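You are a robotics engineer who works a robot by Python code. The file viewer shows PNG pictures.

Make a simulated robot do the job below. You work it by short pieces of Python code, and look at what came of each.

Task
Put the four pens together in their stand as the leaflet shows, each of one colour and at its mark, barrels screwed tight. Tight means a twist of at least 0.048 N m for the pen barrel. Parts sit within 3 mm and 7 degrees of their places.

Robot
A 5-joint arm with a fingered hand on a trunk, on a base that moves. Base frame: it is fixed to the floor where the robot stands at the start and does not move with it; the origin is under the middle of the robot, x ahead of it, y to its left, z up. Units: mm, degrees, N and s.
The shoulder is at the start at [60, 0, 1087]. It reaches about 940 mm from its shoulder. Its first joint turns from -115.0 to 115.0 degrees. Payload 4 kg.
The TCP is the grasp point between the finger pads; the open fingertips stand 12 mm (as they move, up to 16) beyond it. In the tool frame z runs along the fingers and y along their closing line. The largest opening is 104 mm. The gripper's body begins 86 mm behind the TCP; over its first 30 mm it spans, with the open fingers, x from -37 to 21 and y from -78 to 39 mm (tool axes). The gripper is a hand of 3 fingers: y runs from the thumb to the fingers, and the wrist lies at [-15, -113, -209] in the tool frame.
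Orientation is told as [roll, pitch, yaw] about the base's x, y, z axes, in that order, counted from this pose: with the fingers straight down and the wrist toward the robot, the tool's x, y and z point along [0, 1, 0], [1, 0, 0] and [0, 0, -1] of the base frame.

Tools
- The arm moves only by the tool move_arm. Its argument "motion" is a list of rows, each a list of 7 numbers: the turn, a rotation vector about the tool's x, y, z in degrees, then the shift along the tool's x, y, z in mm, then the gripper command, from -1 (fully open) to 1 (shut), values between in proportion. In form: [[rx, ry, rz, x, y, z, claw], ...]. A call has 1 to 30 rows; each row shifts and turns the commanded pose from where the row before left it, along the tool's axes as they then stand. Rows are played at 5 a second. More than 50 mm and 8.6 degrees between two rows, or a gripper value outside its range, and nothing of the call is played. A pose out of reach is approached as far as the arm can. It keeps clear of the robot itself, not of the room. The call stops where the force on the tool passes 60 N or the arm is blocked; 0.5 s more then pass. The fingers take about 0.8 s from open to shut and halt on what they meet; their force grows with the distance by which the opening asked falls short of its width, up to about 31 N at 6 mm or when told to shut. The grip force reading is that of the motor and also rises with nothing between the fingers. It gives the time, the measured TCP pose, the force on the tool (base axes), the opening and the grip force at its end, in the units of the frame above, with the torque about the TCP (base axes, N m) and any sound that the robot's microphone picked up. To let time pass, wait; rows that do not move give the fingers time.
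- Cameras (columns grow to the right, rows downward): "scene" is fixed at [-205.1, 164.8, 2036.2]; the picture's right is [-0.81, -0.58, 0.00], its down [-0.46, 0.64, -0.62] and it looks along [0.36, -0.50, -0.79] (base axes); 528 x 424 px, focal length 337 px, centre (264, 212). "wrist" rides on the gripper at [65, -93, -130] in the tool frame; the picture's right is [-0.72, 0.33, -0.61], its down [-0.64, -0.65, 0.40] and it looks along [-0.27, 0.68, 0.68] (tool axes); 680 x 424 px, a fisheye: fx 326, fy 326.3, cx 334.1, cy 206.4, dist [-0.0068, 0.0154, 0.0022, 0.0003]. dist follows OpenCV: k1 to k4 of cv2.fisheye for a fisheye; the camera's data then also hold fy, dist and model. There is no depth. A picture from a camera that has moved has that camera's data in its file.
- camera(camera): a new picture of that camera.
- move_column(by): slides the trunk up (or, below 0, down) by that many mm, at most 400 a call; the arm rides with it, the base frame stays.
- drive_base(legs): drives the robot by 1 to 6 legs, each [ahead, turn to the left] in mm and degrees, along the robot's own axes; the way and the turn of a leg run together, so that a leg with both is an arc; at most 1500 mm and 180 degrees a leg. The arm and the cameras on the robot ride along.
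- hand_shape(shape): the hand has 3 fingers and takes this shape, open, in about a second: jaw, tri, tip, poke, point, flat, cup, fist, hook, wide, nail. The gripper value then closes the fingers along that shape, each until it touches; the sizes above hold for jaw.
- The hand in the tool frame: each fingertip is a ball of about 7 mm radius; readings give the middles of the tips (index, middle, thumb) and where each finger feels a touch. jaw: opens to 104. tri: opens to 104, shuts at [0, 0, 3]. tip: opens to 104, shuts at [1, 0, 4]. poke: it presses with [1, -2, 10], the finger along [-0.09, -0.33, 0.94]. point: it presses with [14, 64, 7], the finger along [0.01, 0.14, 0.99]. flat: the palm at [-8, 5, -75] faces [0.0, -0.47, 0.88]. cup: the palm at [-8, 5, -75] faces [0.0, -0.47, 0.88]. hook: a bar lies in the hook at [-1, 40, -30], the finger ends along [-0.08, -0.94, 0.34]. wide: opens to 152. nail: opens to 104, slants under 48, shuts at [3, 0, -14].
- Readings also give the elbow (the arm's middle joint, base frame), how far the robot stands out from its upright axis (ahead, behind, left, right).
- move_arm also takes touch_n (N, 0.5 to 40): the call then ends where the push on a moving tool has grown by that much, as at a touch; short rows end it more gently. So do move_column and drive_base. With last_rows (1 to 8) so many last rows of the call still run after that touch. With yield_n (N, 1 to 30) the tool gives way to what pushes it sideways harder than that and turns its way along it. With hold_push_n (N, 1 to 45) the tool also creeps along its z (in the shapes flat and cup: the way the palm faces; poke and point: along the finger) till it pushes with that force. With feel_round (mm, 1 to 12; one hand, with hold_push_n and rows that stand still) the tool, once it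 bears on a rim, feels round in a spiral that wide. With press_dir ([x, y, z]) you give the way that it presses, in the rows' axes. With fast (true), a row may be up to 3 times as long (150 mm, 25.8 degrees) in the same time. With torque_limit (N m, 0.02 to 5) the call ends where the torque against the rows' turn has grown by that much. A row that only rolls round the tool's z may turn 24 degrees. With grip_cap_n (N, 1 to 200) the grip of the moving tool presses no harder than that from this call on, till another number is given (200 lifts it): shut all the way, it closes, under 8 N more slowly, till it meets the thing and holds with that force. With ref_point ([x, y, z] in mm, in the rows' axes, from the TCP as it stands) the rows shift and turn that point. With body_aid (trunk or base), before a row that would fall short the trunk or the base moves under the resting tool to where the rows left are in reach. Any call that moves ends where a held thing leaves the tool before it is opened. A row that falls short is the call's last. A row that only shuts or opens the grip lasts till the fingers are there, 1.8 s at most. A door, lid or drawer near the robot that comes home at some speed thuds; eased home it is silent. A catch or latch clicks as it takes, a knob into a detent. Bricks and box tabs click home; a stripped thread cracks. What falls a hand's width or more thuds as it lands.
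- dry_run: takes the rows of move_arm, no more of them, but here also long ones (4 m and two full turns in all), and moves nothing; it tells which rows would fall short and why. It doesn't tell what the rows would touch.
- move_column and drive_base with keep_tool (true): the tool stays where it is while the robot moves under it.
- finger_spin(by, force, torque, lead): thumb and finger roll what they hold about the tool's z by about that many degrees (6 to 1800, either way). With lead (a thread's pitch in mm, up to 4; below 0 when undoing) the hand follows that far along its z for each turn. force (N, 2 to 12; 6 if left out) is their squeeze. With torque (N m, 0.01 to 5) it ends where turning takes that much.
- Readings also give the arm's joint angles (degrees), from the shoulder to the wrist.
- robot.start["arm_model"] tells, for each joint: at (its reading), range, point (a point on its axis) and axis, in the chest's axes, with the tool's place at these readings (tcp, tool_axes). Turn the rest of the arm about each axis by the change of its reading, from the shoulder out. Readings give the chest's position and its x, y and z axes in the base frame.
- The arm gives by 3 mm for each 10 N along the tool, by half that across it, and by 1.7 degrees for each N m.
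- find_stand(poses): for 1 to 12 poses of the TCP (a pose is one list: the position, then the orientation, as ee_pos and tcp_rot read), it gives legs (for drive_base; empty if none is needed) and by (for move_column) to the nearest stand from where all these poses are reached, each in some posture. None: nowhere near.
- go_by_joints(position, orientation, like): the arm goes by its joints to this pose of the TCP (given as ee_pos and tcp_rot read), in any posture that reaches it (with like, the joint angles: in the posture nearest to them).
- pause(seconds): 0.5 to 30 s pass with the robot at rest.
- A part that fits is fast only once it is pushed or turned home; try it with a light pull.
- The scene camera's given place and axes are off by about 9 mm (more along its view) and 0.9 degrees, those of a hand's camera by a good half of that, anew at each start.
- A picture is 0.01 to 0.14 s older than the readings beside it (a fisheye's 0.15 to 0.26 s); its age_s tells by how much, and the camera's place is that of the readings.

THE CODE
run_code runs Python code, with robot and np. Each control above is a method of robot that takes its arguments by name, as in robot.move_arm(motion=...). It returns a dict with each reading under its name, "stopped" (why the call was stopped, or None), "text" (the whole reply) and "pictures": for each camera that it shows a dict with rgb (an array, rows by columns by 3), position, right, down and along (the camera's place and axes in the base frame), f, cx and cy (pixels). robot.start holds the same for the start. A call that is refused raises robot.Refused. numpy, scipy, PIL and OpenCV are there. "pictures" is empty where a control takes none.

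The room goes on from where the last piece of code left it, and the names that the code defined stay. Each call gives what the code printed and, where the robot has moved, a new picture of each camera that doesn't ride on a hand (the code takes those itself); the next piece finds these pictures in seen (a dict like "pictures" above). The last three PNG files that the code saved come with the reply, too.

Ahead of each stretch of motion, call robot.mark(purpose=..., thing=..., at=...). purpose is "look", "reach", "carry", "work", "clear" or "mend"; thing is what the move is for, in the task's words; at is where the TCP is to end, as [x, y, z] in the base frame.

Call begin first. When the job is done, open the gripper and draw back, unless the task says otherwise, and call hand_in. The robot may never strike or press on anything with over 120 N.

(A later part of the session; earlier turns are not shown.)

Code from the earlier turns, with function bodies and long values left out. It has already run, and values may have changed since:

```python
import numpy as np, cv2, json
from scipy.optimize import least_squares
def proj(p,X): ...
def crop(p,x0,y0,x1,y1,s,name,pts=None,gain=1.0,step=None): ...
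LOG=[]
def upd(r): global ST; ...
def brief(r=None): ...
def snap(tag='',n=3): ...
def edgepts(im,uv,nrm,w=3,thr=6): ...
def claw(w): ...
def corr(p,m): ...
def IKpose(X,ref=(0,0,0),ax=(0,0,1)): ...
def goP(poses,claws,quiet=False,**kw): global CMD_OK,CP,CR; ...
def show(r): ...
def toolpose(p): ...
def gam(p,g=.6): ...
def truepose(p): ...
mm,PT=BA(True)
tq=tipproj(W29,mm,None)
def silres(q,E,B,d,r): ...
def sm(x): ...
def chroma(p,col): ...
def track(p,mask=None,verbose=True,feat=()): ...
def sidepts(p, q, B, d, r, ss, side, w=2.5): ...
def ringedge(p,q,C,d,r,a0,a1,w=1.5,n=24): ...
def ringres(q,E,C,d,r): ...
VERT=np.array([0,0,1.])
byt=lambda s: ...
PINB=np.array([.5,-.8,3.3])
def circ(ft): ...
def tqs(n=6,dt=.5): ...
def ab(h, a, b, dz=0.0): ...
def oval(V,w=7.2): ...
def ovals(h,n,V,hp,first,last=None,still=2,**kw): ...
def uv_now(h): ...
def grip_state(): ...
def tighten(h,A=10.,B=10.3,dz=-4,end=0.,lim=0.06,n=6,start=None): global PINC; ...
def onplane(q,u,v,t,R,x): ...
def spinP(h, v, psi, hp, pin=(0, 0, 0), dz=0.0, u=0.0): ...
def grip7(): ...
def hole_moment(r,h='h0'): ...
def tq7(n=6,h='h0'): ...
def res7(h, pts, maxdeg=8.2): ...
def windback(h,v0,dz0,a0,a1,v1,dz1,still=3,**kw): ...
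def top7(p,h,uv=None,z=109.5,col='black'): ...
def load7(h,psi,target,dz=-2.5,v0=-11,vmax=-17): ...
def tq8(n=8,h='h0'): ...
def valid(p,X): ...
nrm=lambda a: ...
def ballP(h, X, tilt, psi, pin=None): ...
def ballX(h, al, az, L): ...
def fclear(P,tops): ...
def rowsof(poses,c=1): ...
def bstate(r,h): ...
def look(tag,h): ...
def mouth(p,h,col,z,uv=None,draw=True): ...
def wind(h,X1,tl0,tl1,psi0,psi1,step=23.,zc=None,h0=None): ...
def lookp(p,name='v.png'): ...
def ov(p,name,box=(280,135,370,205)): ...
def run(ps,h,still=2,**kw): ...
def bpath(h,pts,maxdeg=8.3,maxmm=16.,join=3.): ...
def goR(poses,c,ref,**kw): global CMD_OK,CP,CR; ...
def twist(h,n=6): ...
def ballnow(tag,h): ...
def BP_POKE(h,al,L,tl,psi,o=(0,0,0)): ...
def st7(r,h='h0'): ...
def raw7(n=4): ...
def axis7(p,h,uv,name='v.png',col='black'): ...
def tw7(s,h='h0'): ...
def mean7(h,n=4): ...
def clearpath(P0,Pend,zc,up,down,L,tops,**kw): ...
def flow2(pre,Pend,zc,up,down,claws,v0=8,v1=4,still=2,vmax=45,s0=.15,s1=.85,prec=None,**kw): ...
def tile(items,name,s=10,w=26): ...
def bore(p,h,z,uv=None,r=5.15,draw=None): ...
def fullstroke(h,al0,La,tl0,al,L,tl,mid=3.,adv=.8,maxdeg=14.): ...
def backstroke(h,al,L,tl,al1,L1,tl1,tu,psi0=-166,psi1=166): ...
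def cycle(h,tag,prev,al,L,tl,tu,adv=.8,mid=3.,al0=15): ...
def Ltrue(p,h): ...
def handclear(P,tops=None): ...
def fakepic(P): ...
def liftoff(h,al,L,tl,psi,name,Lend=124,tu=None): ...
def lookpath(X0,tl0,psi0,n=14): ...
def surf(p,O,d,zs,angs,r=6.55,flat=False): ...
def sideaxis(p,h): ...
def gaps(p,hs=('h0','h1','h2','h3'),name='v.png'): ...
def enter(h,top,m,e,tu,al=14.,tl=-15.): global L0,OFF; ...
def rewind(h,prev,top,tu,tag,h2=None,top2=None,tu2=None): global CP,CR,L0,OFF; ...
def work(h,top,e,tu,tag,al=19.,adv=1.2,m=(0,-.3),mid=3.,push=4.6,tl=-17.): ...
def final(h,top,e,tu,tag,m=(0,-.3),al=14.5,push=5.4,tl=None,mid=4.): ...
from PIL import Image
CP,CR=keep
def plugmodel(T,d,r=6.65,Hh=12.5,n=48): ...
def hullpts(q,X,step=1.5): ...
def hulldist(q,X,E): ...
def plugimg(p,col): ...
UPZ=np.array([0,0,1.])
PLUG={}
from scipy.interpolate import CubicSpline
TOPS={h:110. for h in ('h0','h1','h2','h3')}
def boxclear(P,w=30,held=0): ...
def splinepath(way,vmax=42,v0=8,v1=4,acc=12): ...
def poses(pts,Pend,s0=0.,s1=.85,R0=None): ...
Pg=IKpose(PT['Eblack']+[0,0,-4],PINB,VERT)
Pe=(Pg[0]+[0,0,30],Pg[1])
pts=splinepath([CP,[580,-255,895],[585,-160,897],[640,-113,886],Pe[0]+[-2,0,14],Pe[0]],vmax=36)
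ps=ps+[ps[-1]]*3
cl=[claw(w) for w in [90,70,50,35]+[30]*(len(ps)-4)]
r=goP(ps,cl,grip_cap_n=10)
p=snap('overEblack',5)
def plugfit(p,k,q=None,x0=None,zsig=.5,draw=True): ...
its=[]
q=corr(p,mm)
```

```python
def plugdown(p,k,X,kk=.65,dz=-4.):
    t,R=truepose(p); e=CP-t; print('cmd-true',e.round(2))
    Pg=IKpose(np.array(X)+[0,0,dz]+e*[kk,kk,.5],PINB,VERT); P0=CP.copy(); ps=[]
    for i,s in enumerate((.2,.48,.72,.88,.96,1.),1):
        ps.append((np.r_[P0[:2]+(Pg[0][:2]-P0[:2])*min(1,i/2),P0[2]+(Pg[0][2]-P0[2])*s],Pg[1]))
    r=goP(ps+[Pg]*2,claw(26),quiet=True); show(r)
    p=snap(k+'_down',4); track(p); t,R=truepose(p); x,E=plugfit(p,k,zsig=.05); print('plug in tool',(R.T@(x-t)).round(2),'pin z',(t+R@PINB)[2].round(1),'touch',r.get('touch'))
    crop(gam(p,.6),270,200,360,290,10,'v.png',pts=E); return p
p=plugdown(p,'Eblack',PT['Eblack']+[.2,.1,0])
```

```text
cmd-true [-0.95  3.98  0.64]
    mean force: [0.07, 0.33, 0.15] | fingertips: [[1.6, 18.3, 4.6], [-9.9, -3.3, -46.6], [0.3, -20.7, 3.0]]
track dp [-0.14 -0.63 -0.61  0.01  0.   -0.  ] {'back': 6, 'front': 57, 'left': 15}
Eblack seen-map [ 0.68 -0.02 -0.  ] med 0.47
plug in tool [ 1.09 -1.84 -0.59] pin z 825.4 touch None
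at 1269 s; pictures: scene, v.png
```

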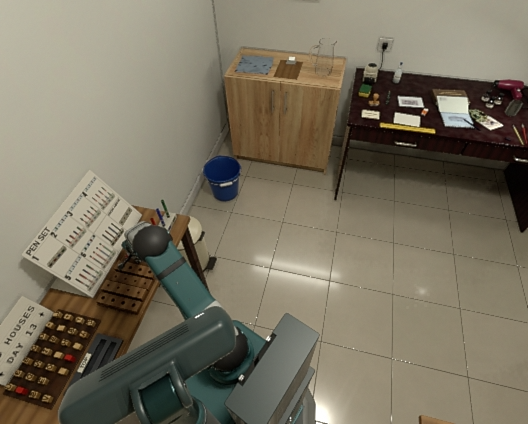

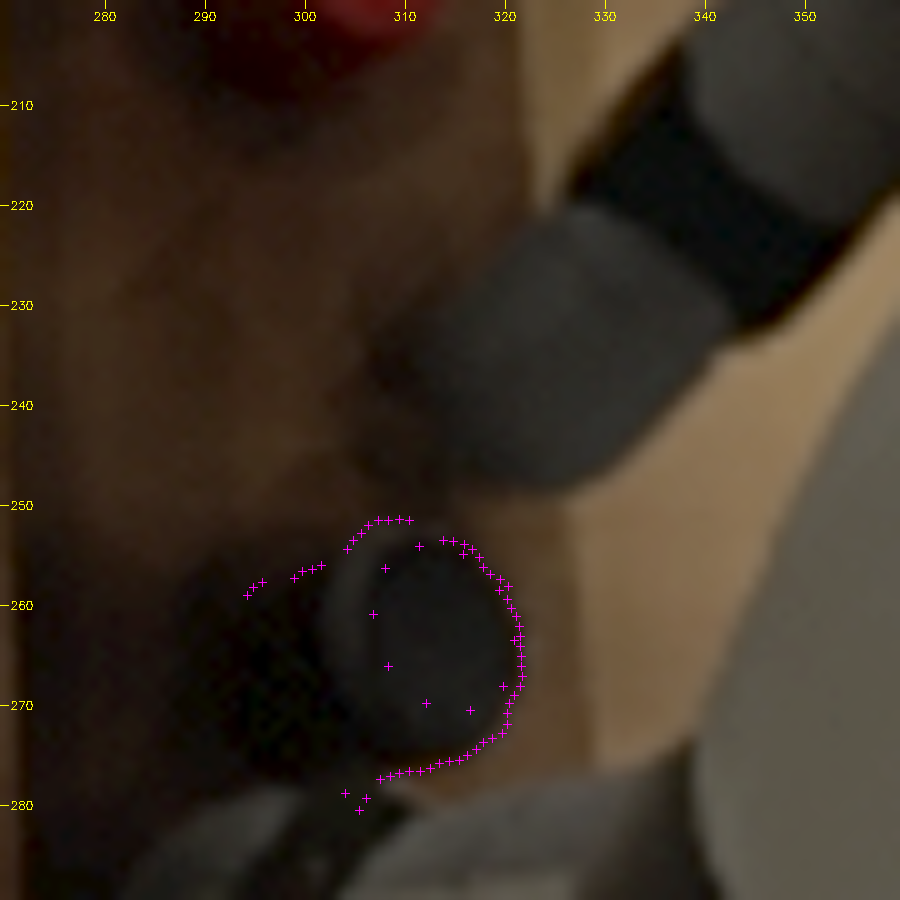

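```python
P1=(CP+CR@np.array([.4,-.7,0.]),CR)
r=goP([P1,P1],[claw(20),1],grip_cap_n=10,quiet=True); show(r); brief()
p=snap('Eblack_grip',4); crop(gam(p,.5),270,210,350,290,10,'v.png')
```

```text
fingertips: [[1.4, 12.5, 2.1], [-7.9, -4.2, -56.7], [0.8, -11.3, 0.5]] | touch: [[2.4, 8.1, 1.5], -, [0.3, -5.1, 1.9]]
t 1270.3 pos [666.5, -109.7, 829.1] rot [-0.3, -0.2, -11.2] F [-1.2, -0.8, 1.1] T [0.0, 0.02, 0.01] w 19.5 ff 10.3 stop None
at 1270 s; pictures: scene, v.png
```

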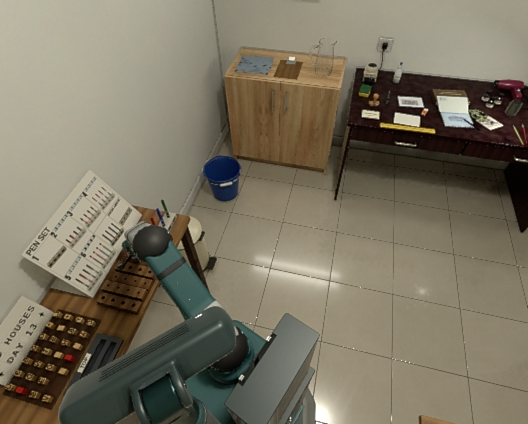

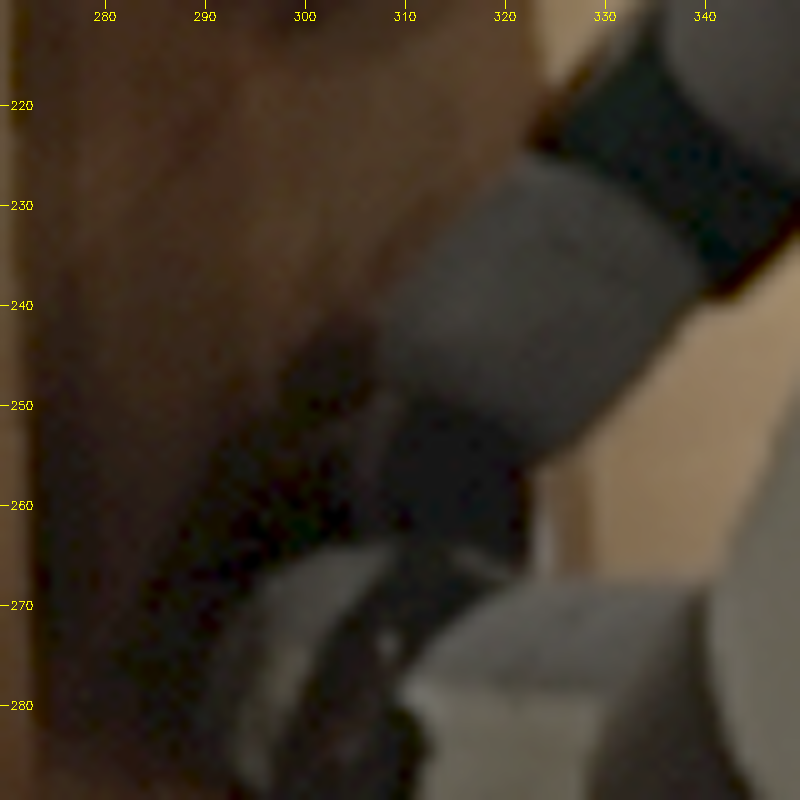

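```python
r=robot.camera(camera='wrist'); print(r['text'][:900])
for s in LOG:
    if s.get('shape')=='tip' and 8<s['finger_force']<12 and s.get('touch') and s['ee_pos'][2]<890 and s['ee_pos'][1]>-150: print(round(s['time']),s['gripper_width'],s['finger_force'],s['fingertips'][0],s['fingertips'][2],s['touch'][0],s['touch'][2])
p=snap('Eblack_grip2',10); crop(gam(p,.4),275,225,345,290,14,'v.png')
```

```text
taken
76 8.8 10.1 [1.1, 9.2, 4.3] [0.1, -13.1, 2.4] [1.2, 5.6, 3.9] [0.1, -7.3, 1.7]
94 8.1 9.9 [0.8, 10.2, 4.3] [-0.4, -13.9, 3.3] [1.2, 5.8, 3.9] [-0.6, -7.0, 3.7]
110 6.5 10.9 [2.2, 10.2, 4.4] [0.1, -12.8, 3.0] [1.7, 6.3, 4.2] [1.0, -7.4, 3.3]
125 10.6 11.0 [1.2, 10.8, 3.9] [0.1, -11.8, 1.3] [0.8, 6.4, 3.9] [0.9, -7.0, 3.0]
139 7.0 10.6 [1.5, 10.1, 4.2] [1.0, -11.7, 3.0] [-0.5, 6.6, 2.7] [0.9, -7.1, 3.5]
153 8.2 10.8 [1.5, 10.9, 3.5] [-0.2, -10.7, 3.2] [0.2, 6.7, 3.3] [-0.4, -6.2, 3.4]
168 5.6 9.4 [1.3, 6.8, 4.4] [0.3, -10.4, 2.2] [1.3, 1.6, 3.9] [0.8, -5.4, 1.7]
181 2.6 9.6 [1.2, 9.2, 4.5] [0.1, -9.0, 2.3] [0.4, 4.2, 4.1] [-0.4, -4.2, 3.1]
217 9.2 9.5 [1.1, 9.2, 3.3] [0.2, -9.4, 1.9] [1.0, 5.1, 3.5] [1.0, -3.9, 3.1]
290 9.7 10.2 [0.5, 9.6, 4.3] [-0.3, -13.0, 3.0] [2.0, 4.8, 3.6] [1.1, -8.6, 3.0]
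743 10.3 9.8 [0.2, 9.6, 3.4] [1.1, -13.5, 2.0] [1.0, 4.9, 3.4] [1.1, -6.7, 2.0]
744 10.3 10.0 [0.2, 9.6, 3.4] [1.0, -12.5, 2.4] [1.1, 5.8, 3.4] [1.0, -6.2, 1.3]
745 10.2 10.2 [0.2, 9.6, 3.4] [1.0, -12.5, 2.4] [0.1, 5.7, 3.7] [1.3, -7.8, 2.4]
746 10.2 10.1 [0.2, 9.6, 3.4] [1.0, -12.5, 2.4] [1.4, 5.7, 4.0] [1.2, -7.4, 2.0]
747 9.5 10.2 [0.3, 10.8, 4.5] [1.0, -12.5, 2.4] [1.1, 7.5, 4.9] [1.3, -6.4, 1.8]
747 9.7 10.0 [0.3, 10.8, 4.5] [1.0, -12.5, 2.4] [0.7, 6.6, 5.3] [1.2, -6.9, 2.8]
748 9.7 9.9 [0.3, 10.8, 4.5] [1.0, -12.5, 2.4] [1.5, 7.3, 4.8] [1.1, -6.6, 2.0]
748 9.7 9.5 [0.3, 10.8, 4.5] [1.0, -12.5, 2.4] [2.1, 7.4, 4.4] [1.4, -6.1, 1.8]
749 9.7 10.0 [0.3, 10.8, 4.5] [1.0, -12.5, 2.4] [0.5, 6.8, 4.4] [1.0, -6.2, 1.5]
936 7.0 9.5 [0.5, 10.2, 4.2] [-0.1, -12.2, 3.4] [0.0, 6.5, 4.9] [1.0, -6.2, 4.0]
955 7.2 9.8 [1.5, 8.7, 4.5] [0.1, -13.5, 3.9] [1.1, 5.3, 4.1] [0.4, -8.4, 2.3]
1270 19.5 10.3 [1.4, 12.5, 2.1] [0.8, -11.3, 0.5] [2.4, 8.1, 1.5] [0.3, -5.1, 1.9]
at 1270 s; pictures: v.png
```

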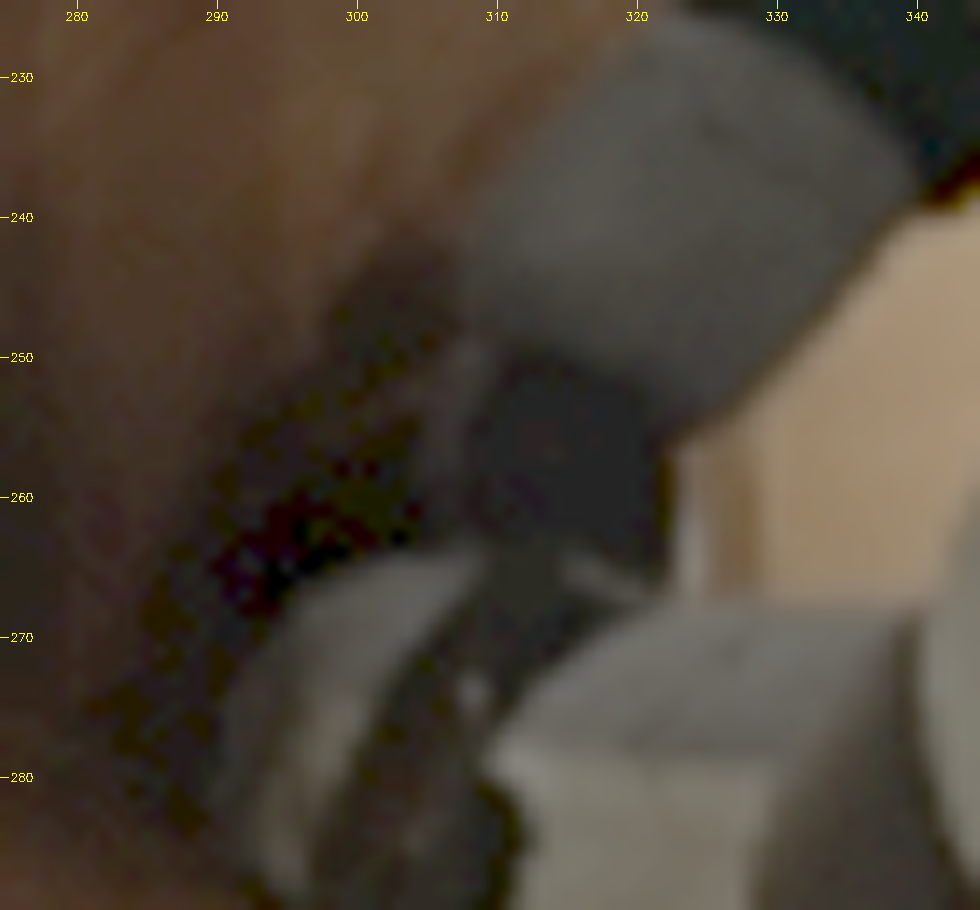

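```python
print(LOG[-1]['text'][:1500])
for s in LOG:
    if round(s['time']) in (743,936,955): print(s['fingertips'],s['gripper_width'],s['finger_force'])
its=[(byt('grip'),(310,255),None),(p,(310,255),None),(byt('Eblack_down'),(310,255),None)]
tile(its,'v.png',s=6,w=45)
```

```text
time: 1270.3
ee_pos: [666.5, -109.7, 829.1]
tcp_rot: [-0.3, -0.2, -11.2]
contact_force: [-1.2, -0.8, 1.1]
torque: [0.0, 0.02, 0.01]
gripper_width: 19.5
finger_force: 10.3
shape: tip
fingertips: [[1.4, 12.5, 2.1], [-7.9, -4.2, -56.7], [0.8, -11.3, 0.5]]
touch: [[2.4, 8.1, 1.5], -, [0.3, -5.1, 1.9]]
joint angles: [11.7, 44.4, 0.0, 99.8, 0.0, -1.4, -0.4]
elbow: [321.0, -52.0, 1305.6]
joints allow a turn about the tool's z of: [0.0, 0.0]
trunk travel left (down, up): [-600.0, 390.0]
robot x, y, heading: [-1.5, -1.8, 0.2]
stands out: [711.0, 286.0, 326.0, 326.0]
chest position: [-0.3, 0.4, 1087.3]
chest axes: [[1.0, 0.0, 0.0], [0.0, 1.0, 0.0], [0.0, 0.0, 1.0]]
[[0.2, 9.6, 3.4], [-8.8, -4.0, -51.4], [1.1, -13.5, 2.0]] 10.3 9.8
[[0.5, 10.2, 4.2], [-9.0, -3.5, -51.0], [-0.1, -12.2, 3.4]] 7.0 9.5
[[1.5, 8.7, 4.5], [-9.2, -2.8, -52.0], [0.1, -13.5, 3.9]] 7.2 9.8
at 1270 s; pictures: v.png
```

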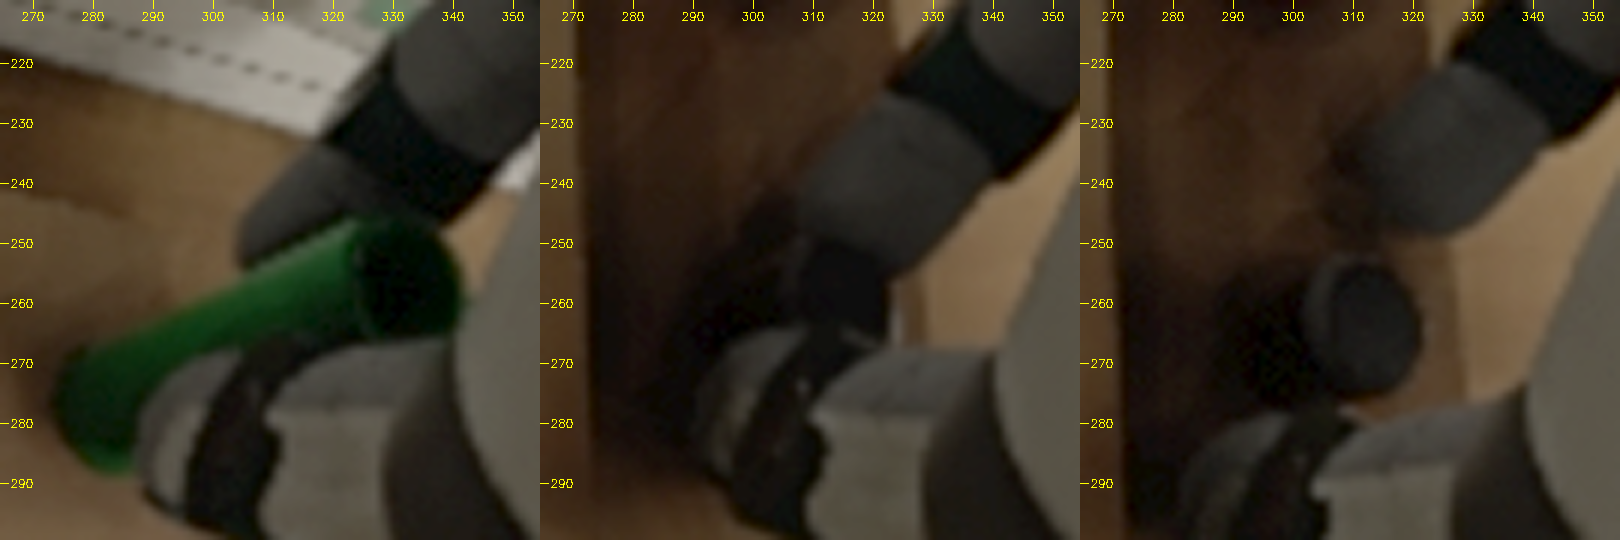

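```python
robot.mark(purpose='carry',thing='black plug',at=[657.,-200.,948.])
ps=[(CP+[0,0,z],CR) for z in (2,5,5,5)]
r=goP(ps,1,quiet=True); show(r); brief()
p=snap('Eblack_lift',10); crop(gam(p,.4),275,225,345,290,14,'v.png')
```

```text
mean force: [-0.13, 0.13, -0.11] | fingertips: [[1.0, 13.5, 3.2], [-8.2, -1.5, -59.1], [0.7, -11.4, 1.7]] | touch: [[0.3, 8.1, 3.1], -, [0.3, -5.9, 1.7]]
t 1271.6 pos [666.6, -109.5, 831.6] rot [-0.2, -0.2, -11.2] F [0.2, -0.5, 0.1] T [-0.01, 0.01, 0.02] w 16.6 ff 9.5 stop None
at 1272 s; pictures: scene, v.png
```

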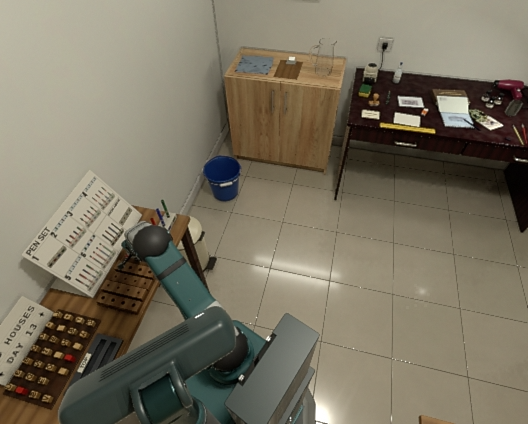

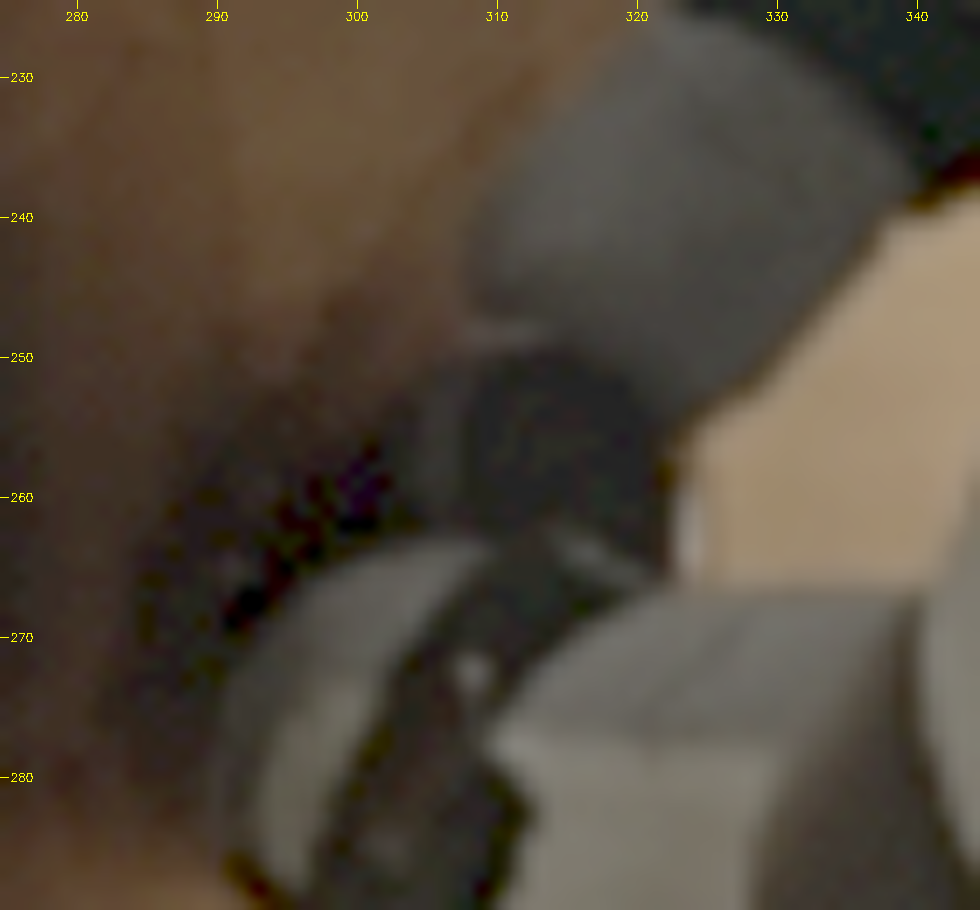

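```python
r=upd(robot.pause(seconds=1.5)); show(r); brief()
p2=snap('Eblack_lift2',10); tile([(p,(310,258),None),(p2,(310,258),None)],'v.png',s=12,w=28)
```

```text
mean force: [-0.82, -0.04, -0.24] | fingertips: [[1.0, 13.5, 3.2], [-8.2, -1.5, -59.1], [0.7, -11.4, 1.7]] | touch: [[2.0, 8.7, 3.0], -, [0.1, -5.2, 2.6]]
t 1273.1 pos [667.7, -111.5, 833.2] rot [-0.3, -0.2, -11.2] F [-1.0, -0.3, 0.0] T [0.01, -0.02, 0.0] w 16.2 ff 9.6 stop None
at 1273 s; pictures: scene, v.png
```

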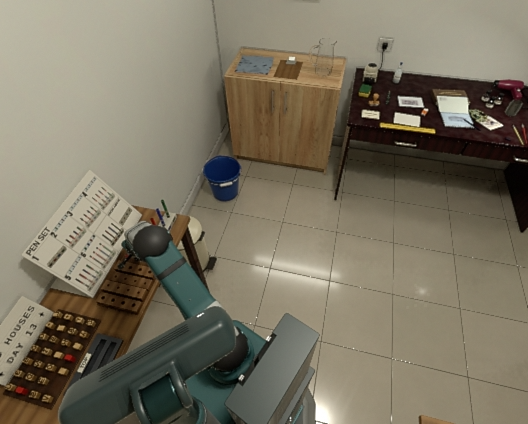

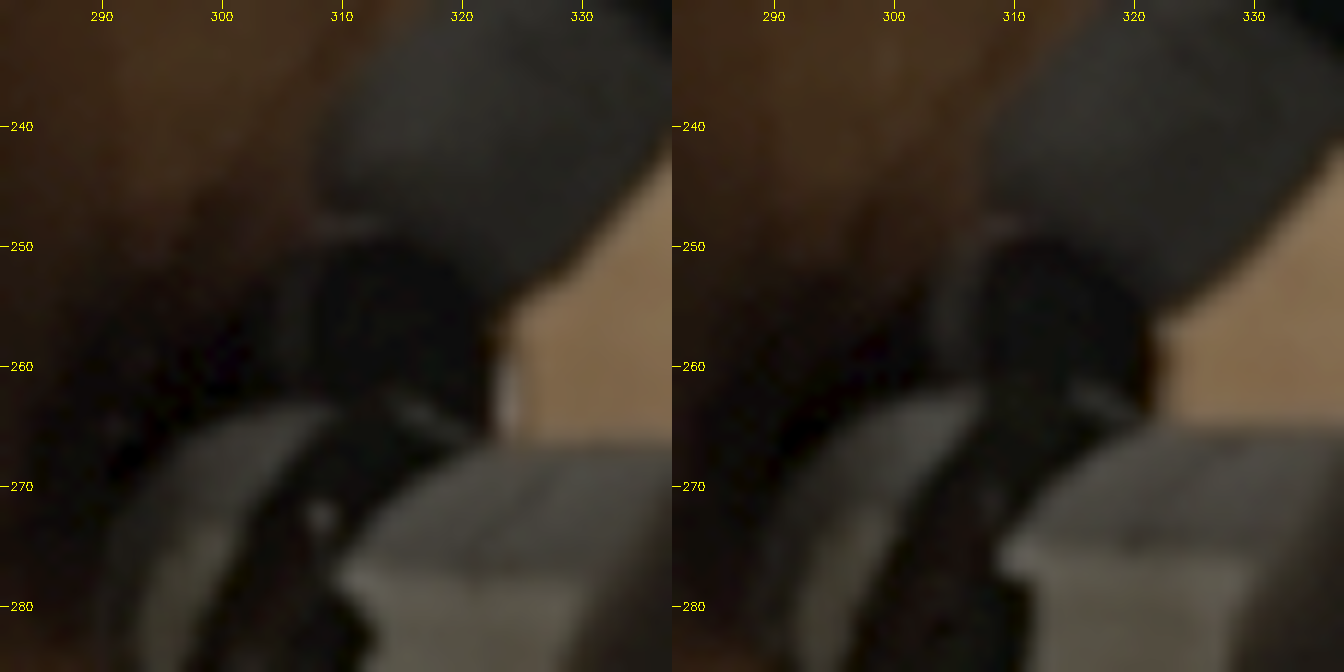

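```python
Bt=np.array([1.3,1.5,18.])
Pe=IKpose(PT['h0']+[.3,-.3,109.5+16],Bt,VERT)
clearpath(CP+[0,0,30],Pe[0],980,95,8,19,{'h0':938.4,'h1':938.4},v0=18)
r=flow2([(CP+[0,0,z],CR) for z in (4,13,30)],Pe,980,95,8,1,v0=20,still=3)
p=snap('Eblack_over',8); track(p); crop(gam(p,.5),245,225,345,315,11,'v.png'); Image.fromarray(gam(p,.7)).resize((1360,848),Image.LANCZOS).save('a.png')
```

```text
h0 15.0; h1 39.4; 10 rows
t 1276.4 pos [656.6, -203.2, 971.6] rot [-0.1, -0.2, -20.0] F [-0.2, 0.2, 0.3] T [-0.02, 0.03, -0.01] w 16.2 ff 9.5 stop None
    mean force: [0.07, -0.15, -0.01] | fingertips: [[1.0, 13.5, 3.2], [-8.2, -1.5, -59.1], [0.7, -11.4, 1.7]] | touch: [[1.9, 8.1, 3.3], -, [-0.1, -5.3, 1.2]]
track dp [ 1.25 -0.12 -0.54 -0.   -0.01 -0.01] {'back': 33, 'front': 45, 'left': 23}
at 1276 s; pictures: scene, v.png, a.png
```

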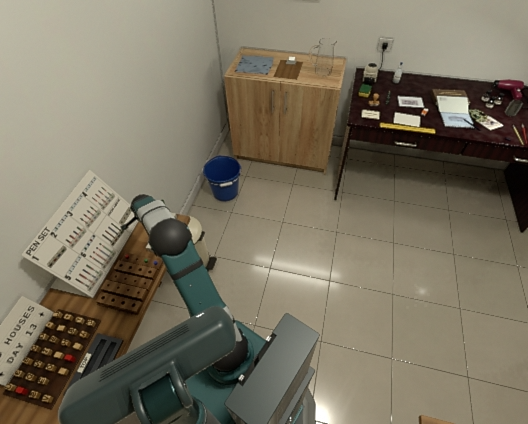

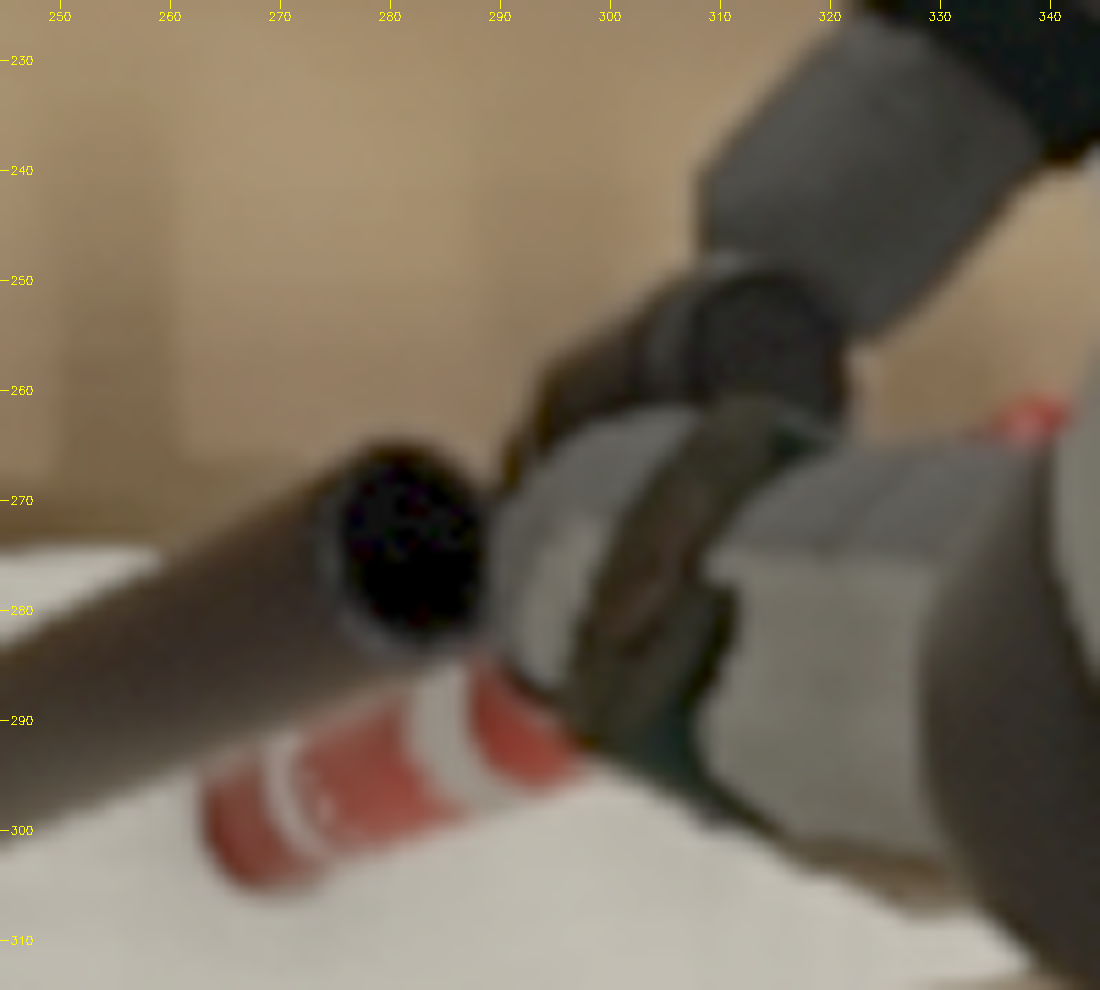

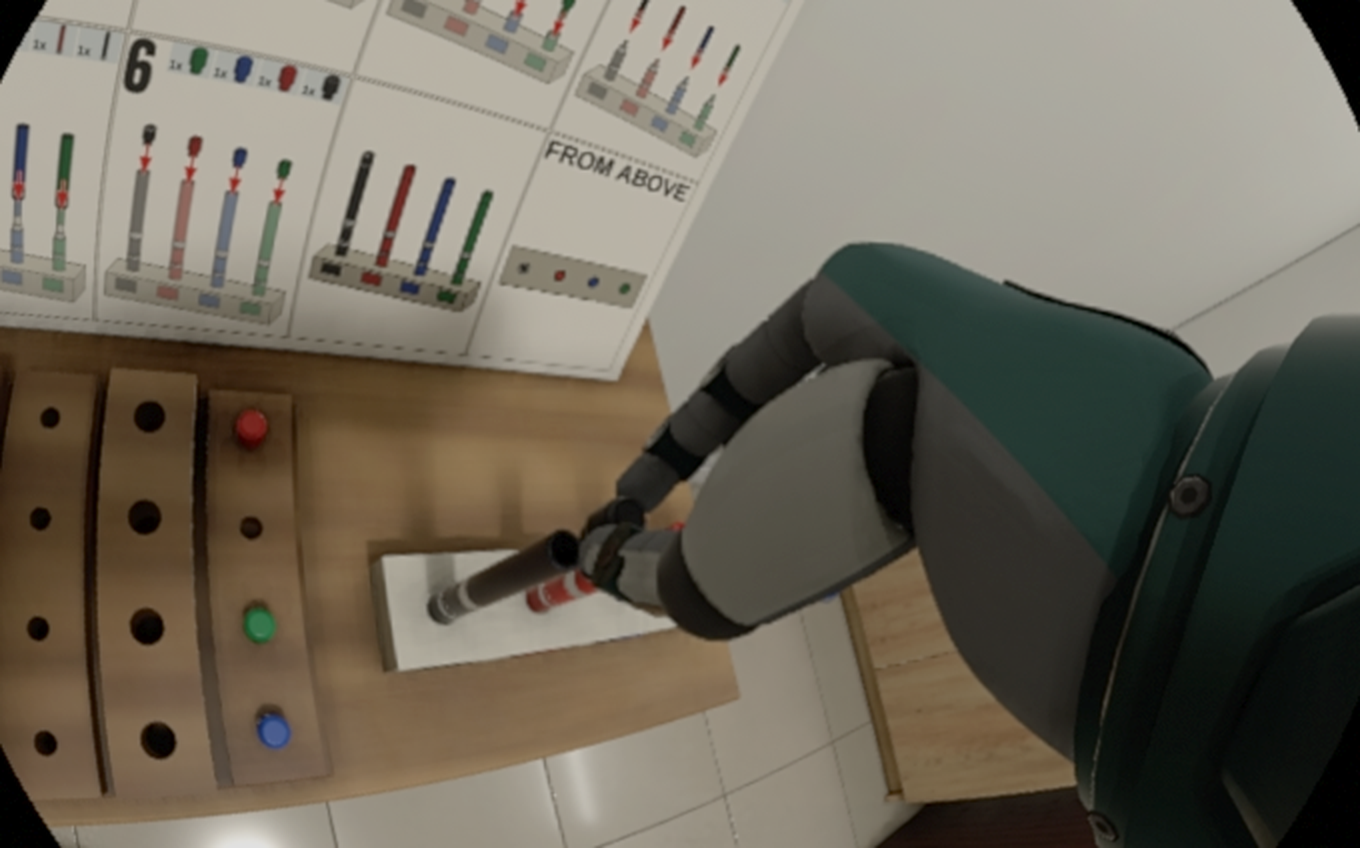

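```python
def rings(q,T,d,spec,n=28):
    e1=np.cross(d,[0,1.,0]); e1/=np.linalg.norm(e1); e2=np.cross(d,e1); a=np.linspace(0,2*np.pi,n,endpoint=False); D=np.cos(a)[:,None]*e1+np.sin(a)[:,None]*e2
    return np.vstack([proj(q,T+s*d+r*D) for s,r in spec])
def plugheld(p,col,T0=(1.3,1.5,-.3),name='v.png'):
    tc=np.mean([np.mean([s['touch'][0],s['touch'][2]],0) for s in LOG[-3:] if s.get('touch') and s['touch'][0] and s['touch'][2]],0)
    x=np.r_[T0,0,0.]; pg=dict(p); pg['rgb']=gam(p,.5); pc=pg if col=='black' else chroma(p,col)
    def unp(x): d=np.r_[x[3:5],1.]; return x[:3],d/np.linalg.norm(d)
    for it in range(3):
        T,d=unp(x); S=sidepts(pc,tq,T,d,6.6,np.arange(3.5,12,.7),1,w=2); Eb=ringedge(pc,tq,T+12.5*d,d,6.6,205,250,w=2)
        Et=ringedge(pg,tq,T,d,4.65,165,290,w=1.6); Ec=ringedge(pg,tq,T+2*d,d,6.6,165,235,w=1.6); Er=ringedge(pc,tq,T,d,4.7,0,25,w=1.6)
        def rs(x):
            T,d=unp(x); pin=T+d*(tc[2]-T[2])/d[2]
            return np.r_[silres(tq,S,T,d,6.6)/.25,ringres(tq,Eb,T+12.5*d,d,6.6)/.4,ringres(tq,Et,T,d,4.65)/.4,ringres(tq,Ec,T+2*d,d,6.6)/.5,ringres(tq,Er,T,d,4.8)/.6,(pin[:2]-tc[:2])/.35,x[3:]/.08]
        f=least_squares(rs,x,loss='soft_l1'); x=f.x
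    T,d=unp(x); print('touch mid',tc.round(1),'top',T.round(2),'axis',d.round(3),'end',(T+18*d).round(2),'rms',np.std(f.fun).round(2))
    crop(gam(p,.5),270,238,330,290,18,name,pts=rings(tq,T,d,[(0,4.65),(2,6.6),(12.5,6.6),(18,5.)],20))
    return T,d
Tp,dp_=plugheld(p,'black')
M0=bore(p,'h0',109.5,(282,274),draw='a.png'); t,R=truepose(p); print('mouth in tool',R.T@(M0-t),'cmd-true',CP-t)
```

```text
touch mid [0.8 1.4 2.5] top [ 1.57  1.52 -0.22] axis [-0.12 -0.01  0.99] end [-0.68  1.35 17.64] rms 0.93
h0 bore [  1.52  -0.07 109.5 ] r 5.31
mouth in tool [ 3.   -0.45 32.53] cmd-true [-2.35  1.92  1.47]
at 1276 s; pictures: v.png, a.png
```

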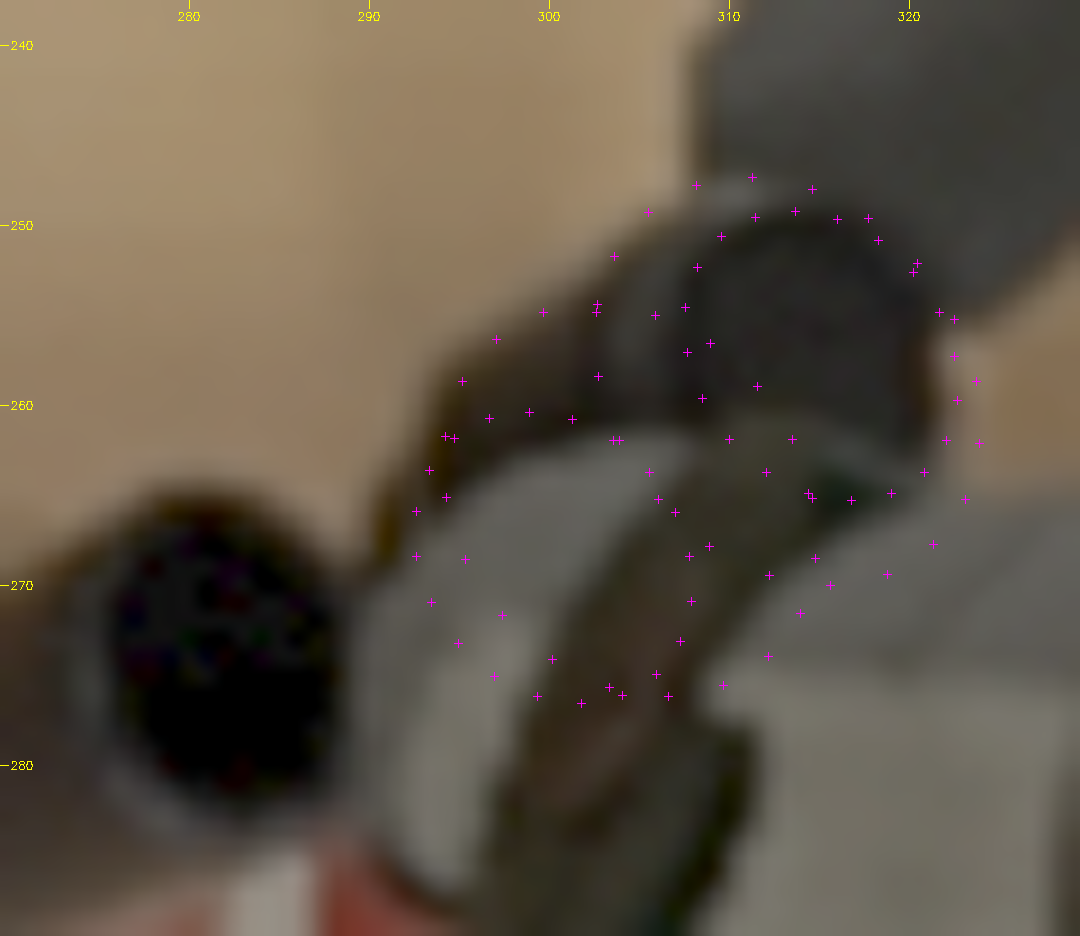

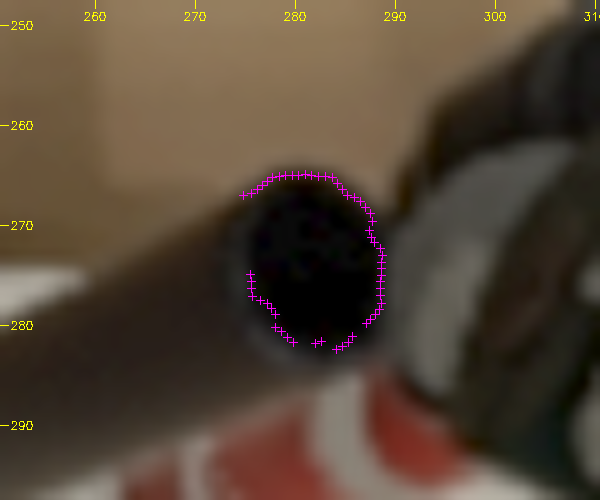

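```python
p=snap('Eblack_over2',24); track(p,verbose=False); pg=dict(p); pg['rgb']=gam(p,.8)
S=sidepts(pg,tq,Tp,dp_,6.6,np.arange(2.5,12.6,.7),1,w=2); print(S.round(2)); print(silres(tq,S,Tp,dp_,6.6).round(2)); print(silres(tq,S,Tp,UPZ,6.6).round(2))
im=p['rgb'].astype(float).mean(2); im=np.clip(im/110,0,1)**.7*255; im=np.dstack([im]*3).astype(np.uint8)
crop(im,282,240,328,276,24,'v.png',pts=rings(tq,Tp+[0,0,.4],UPZ,[(0,4.65),(2,6.6),(12.5,6.6),(18,5.)],24))
crop(im,282,240,328,276,24,'a.png')
```

```text
[[305.92 249.53]
 [305.27 249.94]
 [304.56 250.27]
 [303.98 250.75]
 [303.47 251.31]
 [303.03 251.94]
 [302.52 252.49]
 [302.02 253.04]
 [301.46 253.51]
 [300.71 253.74]
 [299.9  253.9 ]
 [299.35 254.36]
 [298.67 254.66]
 [297.93 254.88]
 [297.39 255.33]]
[-0.23 -0.18 -0.07 -0.07 -0.12 -0.23 -0.29 -0.34 -0.35 -0.18  0.04  0.04  0.16  0.33  0.33]
[-0.58 -0.6  -0.58 -0.66 -0.79 -0.98 -1.12 -1.25 -1.34 -1.25 -1.11 -1.19 -1.16 -1.08 -1.16]
at 1276 s; pictures: v.png, a.png
```

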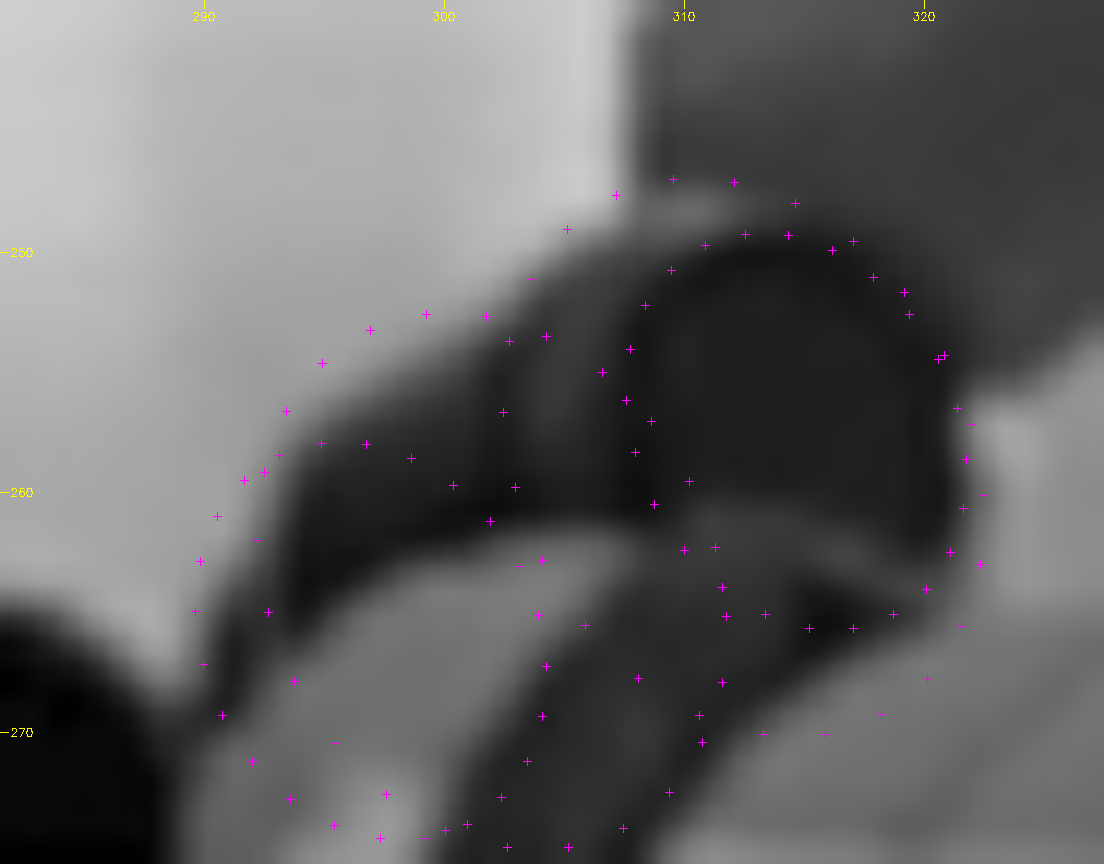

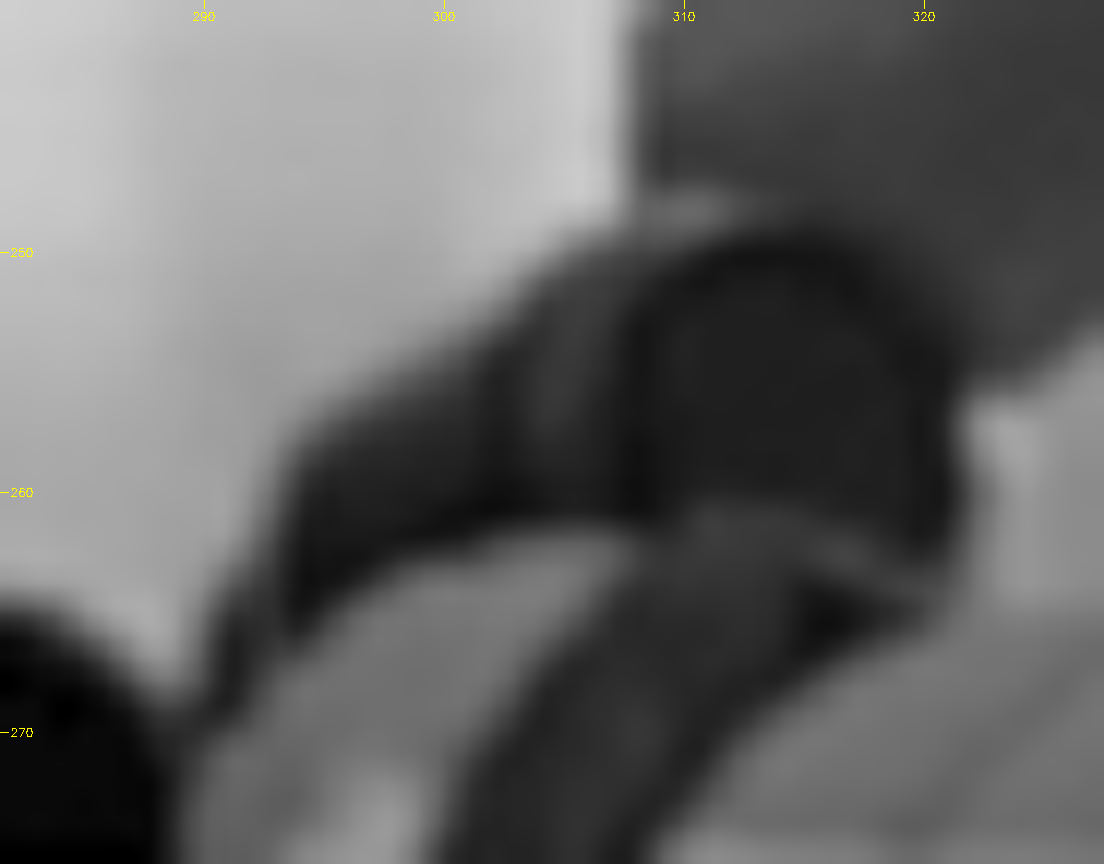

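```python
def plugto(p,Bt,Mo,gap,n=4,kk=.85,still=3,**kw):
    t,R=truepose(p); e=CP-t; Pg=IKpose(np.array(Mo)+[0,0,gap]+e*[kk,kk,.7],Bt,VERT); P0=CP.copy(); ps=[]
    for i in range(1,n+1):
        s=.5*sm(i/n)+.5*i/n; ps.append((np.r_[P0[:2]+(Pg[0][:2]-P0[:2])*min(1,i/2),P0[2]+(Pg[0][2]-P0[2])*s],Pg[1]))
    r=goP(ps+[Pg]*still,1,quiet=True,**kw); show(r); brief(); return r
def pluglook(tag,h,Bt,Mo,name='v.png'):
    p=snap(tag,10); track(p); t,R=truepose(p); q=corr(p,mm); print('mouth - stem end (tool)',(R.T@(Mo-t)-Bt).round(2),'cmd-true',(CP-t).round(2))
    crop(gam(p,.5),262,236,332,296,16,name,pts=np.vstack([rings(q,Mo,-UPZ,[(0,6.55),(20,6.55)],20),rings(tq,Bt,UPZ,[(0,5.)],12)])); return p
Bt=np.array([.7,1.2,18.5]); Mo=PT['h0']+[1.2,0,109.5]
robot.mark(purpose='carry',thing='black plug',at=[657.,-200.,951.])
plugto(p,Bt,Mo,2.5); p=pluglook('Eblack_near','h0',Bt,Mo)
```

```text
mean force: [-0.14, -0.11, 0.11] | fingertips: [[1.0, 13.5, 3.2], [-8.2, -1.5, -59.1], [0.7, -11.4, 1.7]] | touch: [[2.4, 8.4, 2.3], -, [0.8, -4.5, 1.8]]
t 1277.9 pos [657.4, -202.6, 960.6] rot [0.0, -0.2, -19.9] F [-0.2, -0.3, -0.5] T [0.03, -0.01, 0.01] w 16.2 ff 10.3 stop None
track dp [-1.04  0.29 -1.25  0.    0.02 -0.01] {'back': 33, 'front': 40, 'left': 23}
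mouth - stem end (tool) [ 1.03 -0.57  2.28] cmd-true [-2.1   2.74  1.25]
at 1278 s; pictures: scene, v.png
```

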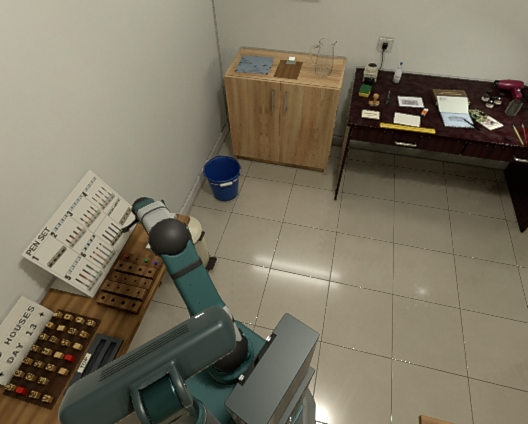

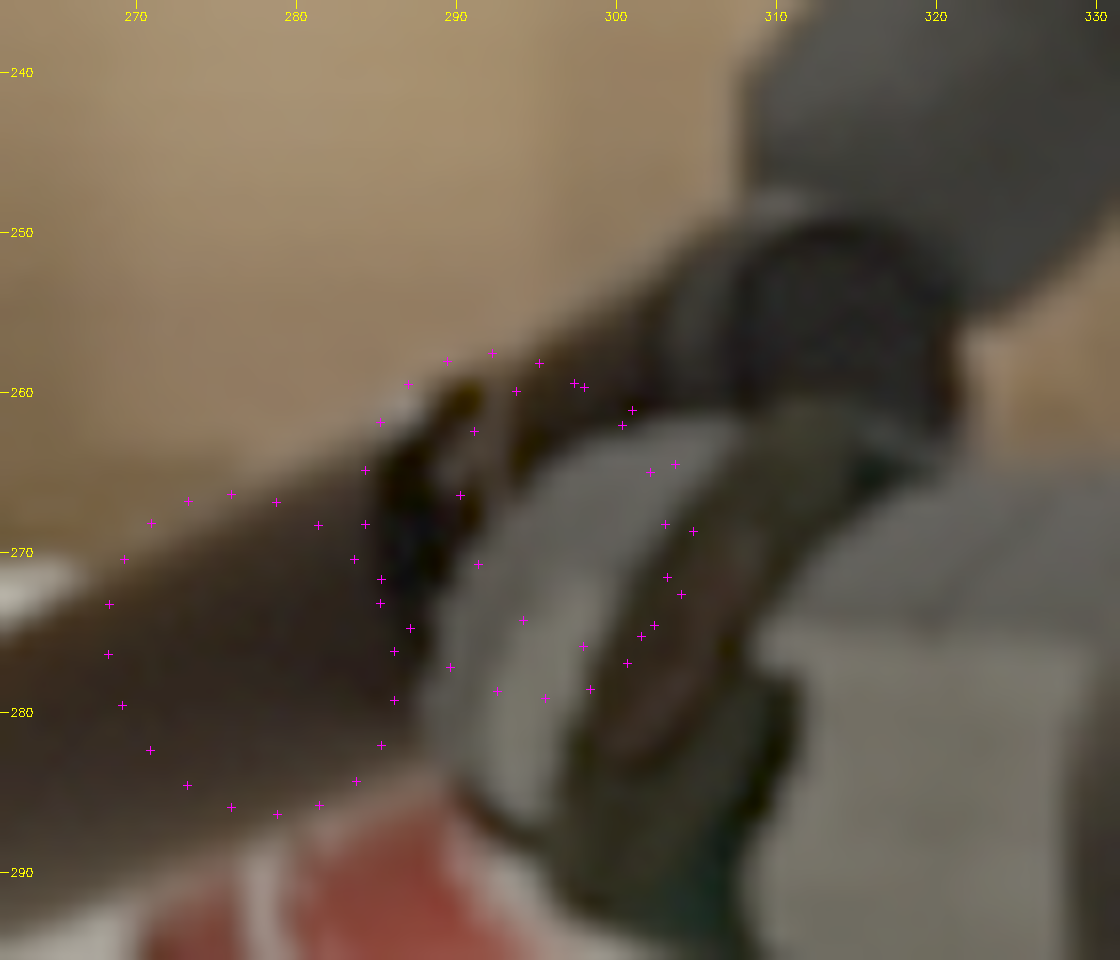

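```python
robot.mark(purpose='work',thing='black plug',at=[657.,-200.,950.])
dxy=(CR@np.array([1.0,-.55,0]))[:2]
ps=[(CP+np.r_[dxy,-z],CR) for z in (.5,1.5,3,4.5,6,7.5,9,10.5,12)]
r=goP(ps,1,touch_n=3.,quiet=True); show(r); brief(); print(r.get('heard'))
p=pluglook('Eblack_touch','h0',Bt,Mo)
```

```text
fingertips: [[1.0, 13.5, 3.2], [-8.2, -1.5, -59.1], [0.7, -11.4, 1.7]] | touch: [[1.4, 8.2, 3.0], -, [1.4, -4.6, 2.3]] | heard: snap | stopped in row 9: the force on the tool changed by as much as was asked; the commanded pose now lies on the row's line, as far along as the tool got
t 1280.3 pos [655.8, -199.8, 951.7] rot [0.0, -0.3, -19.9] F [0.1, 1.6, 1.9] T [-0.01, -0.04, -0.01] w 16.5 ff 9.5 stop stopped in row 9: the force on the tool changed by as much as was asked; the commanded pose now lies on the row's line, as far along as the tool got
snap
track dp [ 0.61 -0.61 -0.7  -0.01 -0.   -0.  ] {'back': 31, 'front': 37, 'left': 23}
mouth - stem end (tool) [ 0.1  -0.04 -5.54] cmd-true [-2.11  2.84 -2.92]
at 1280 s; pictures: scene, v.png
```

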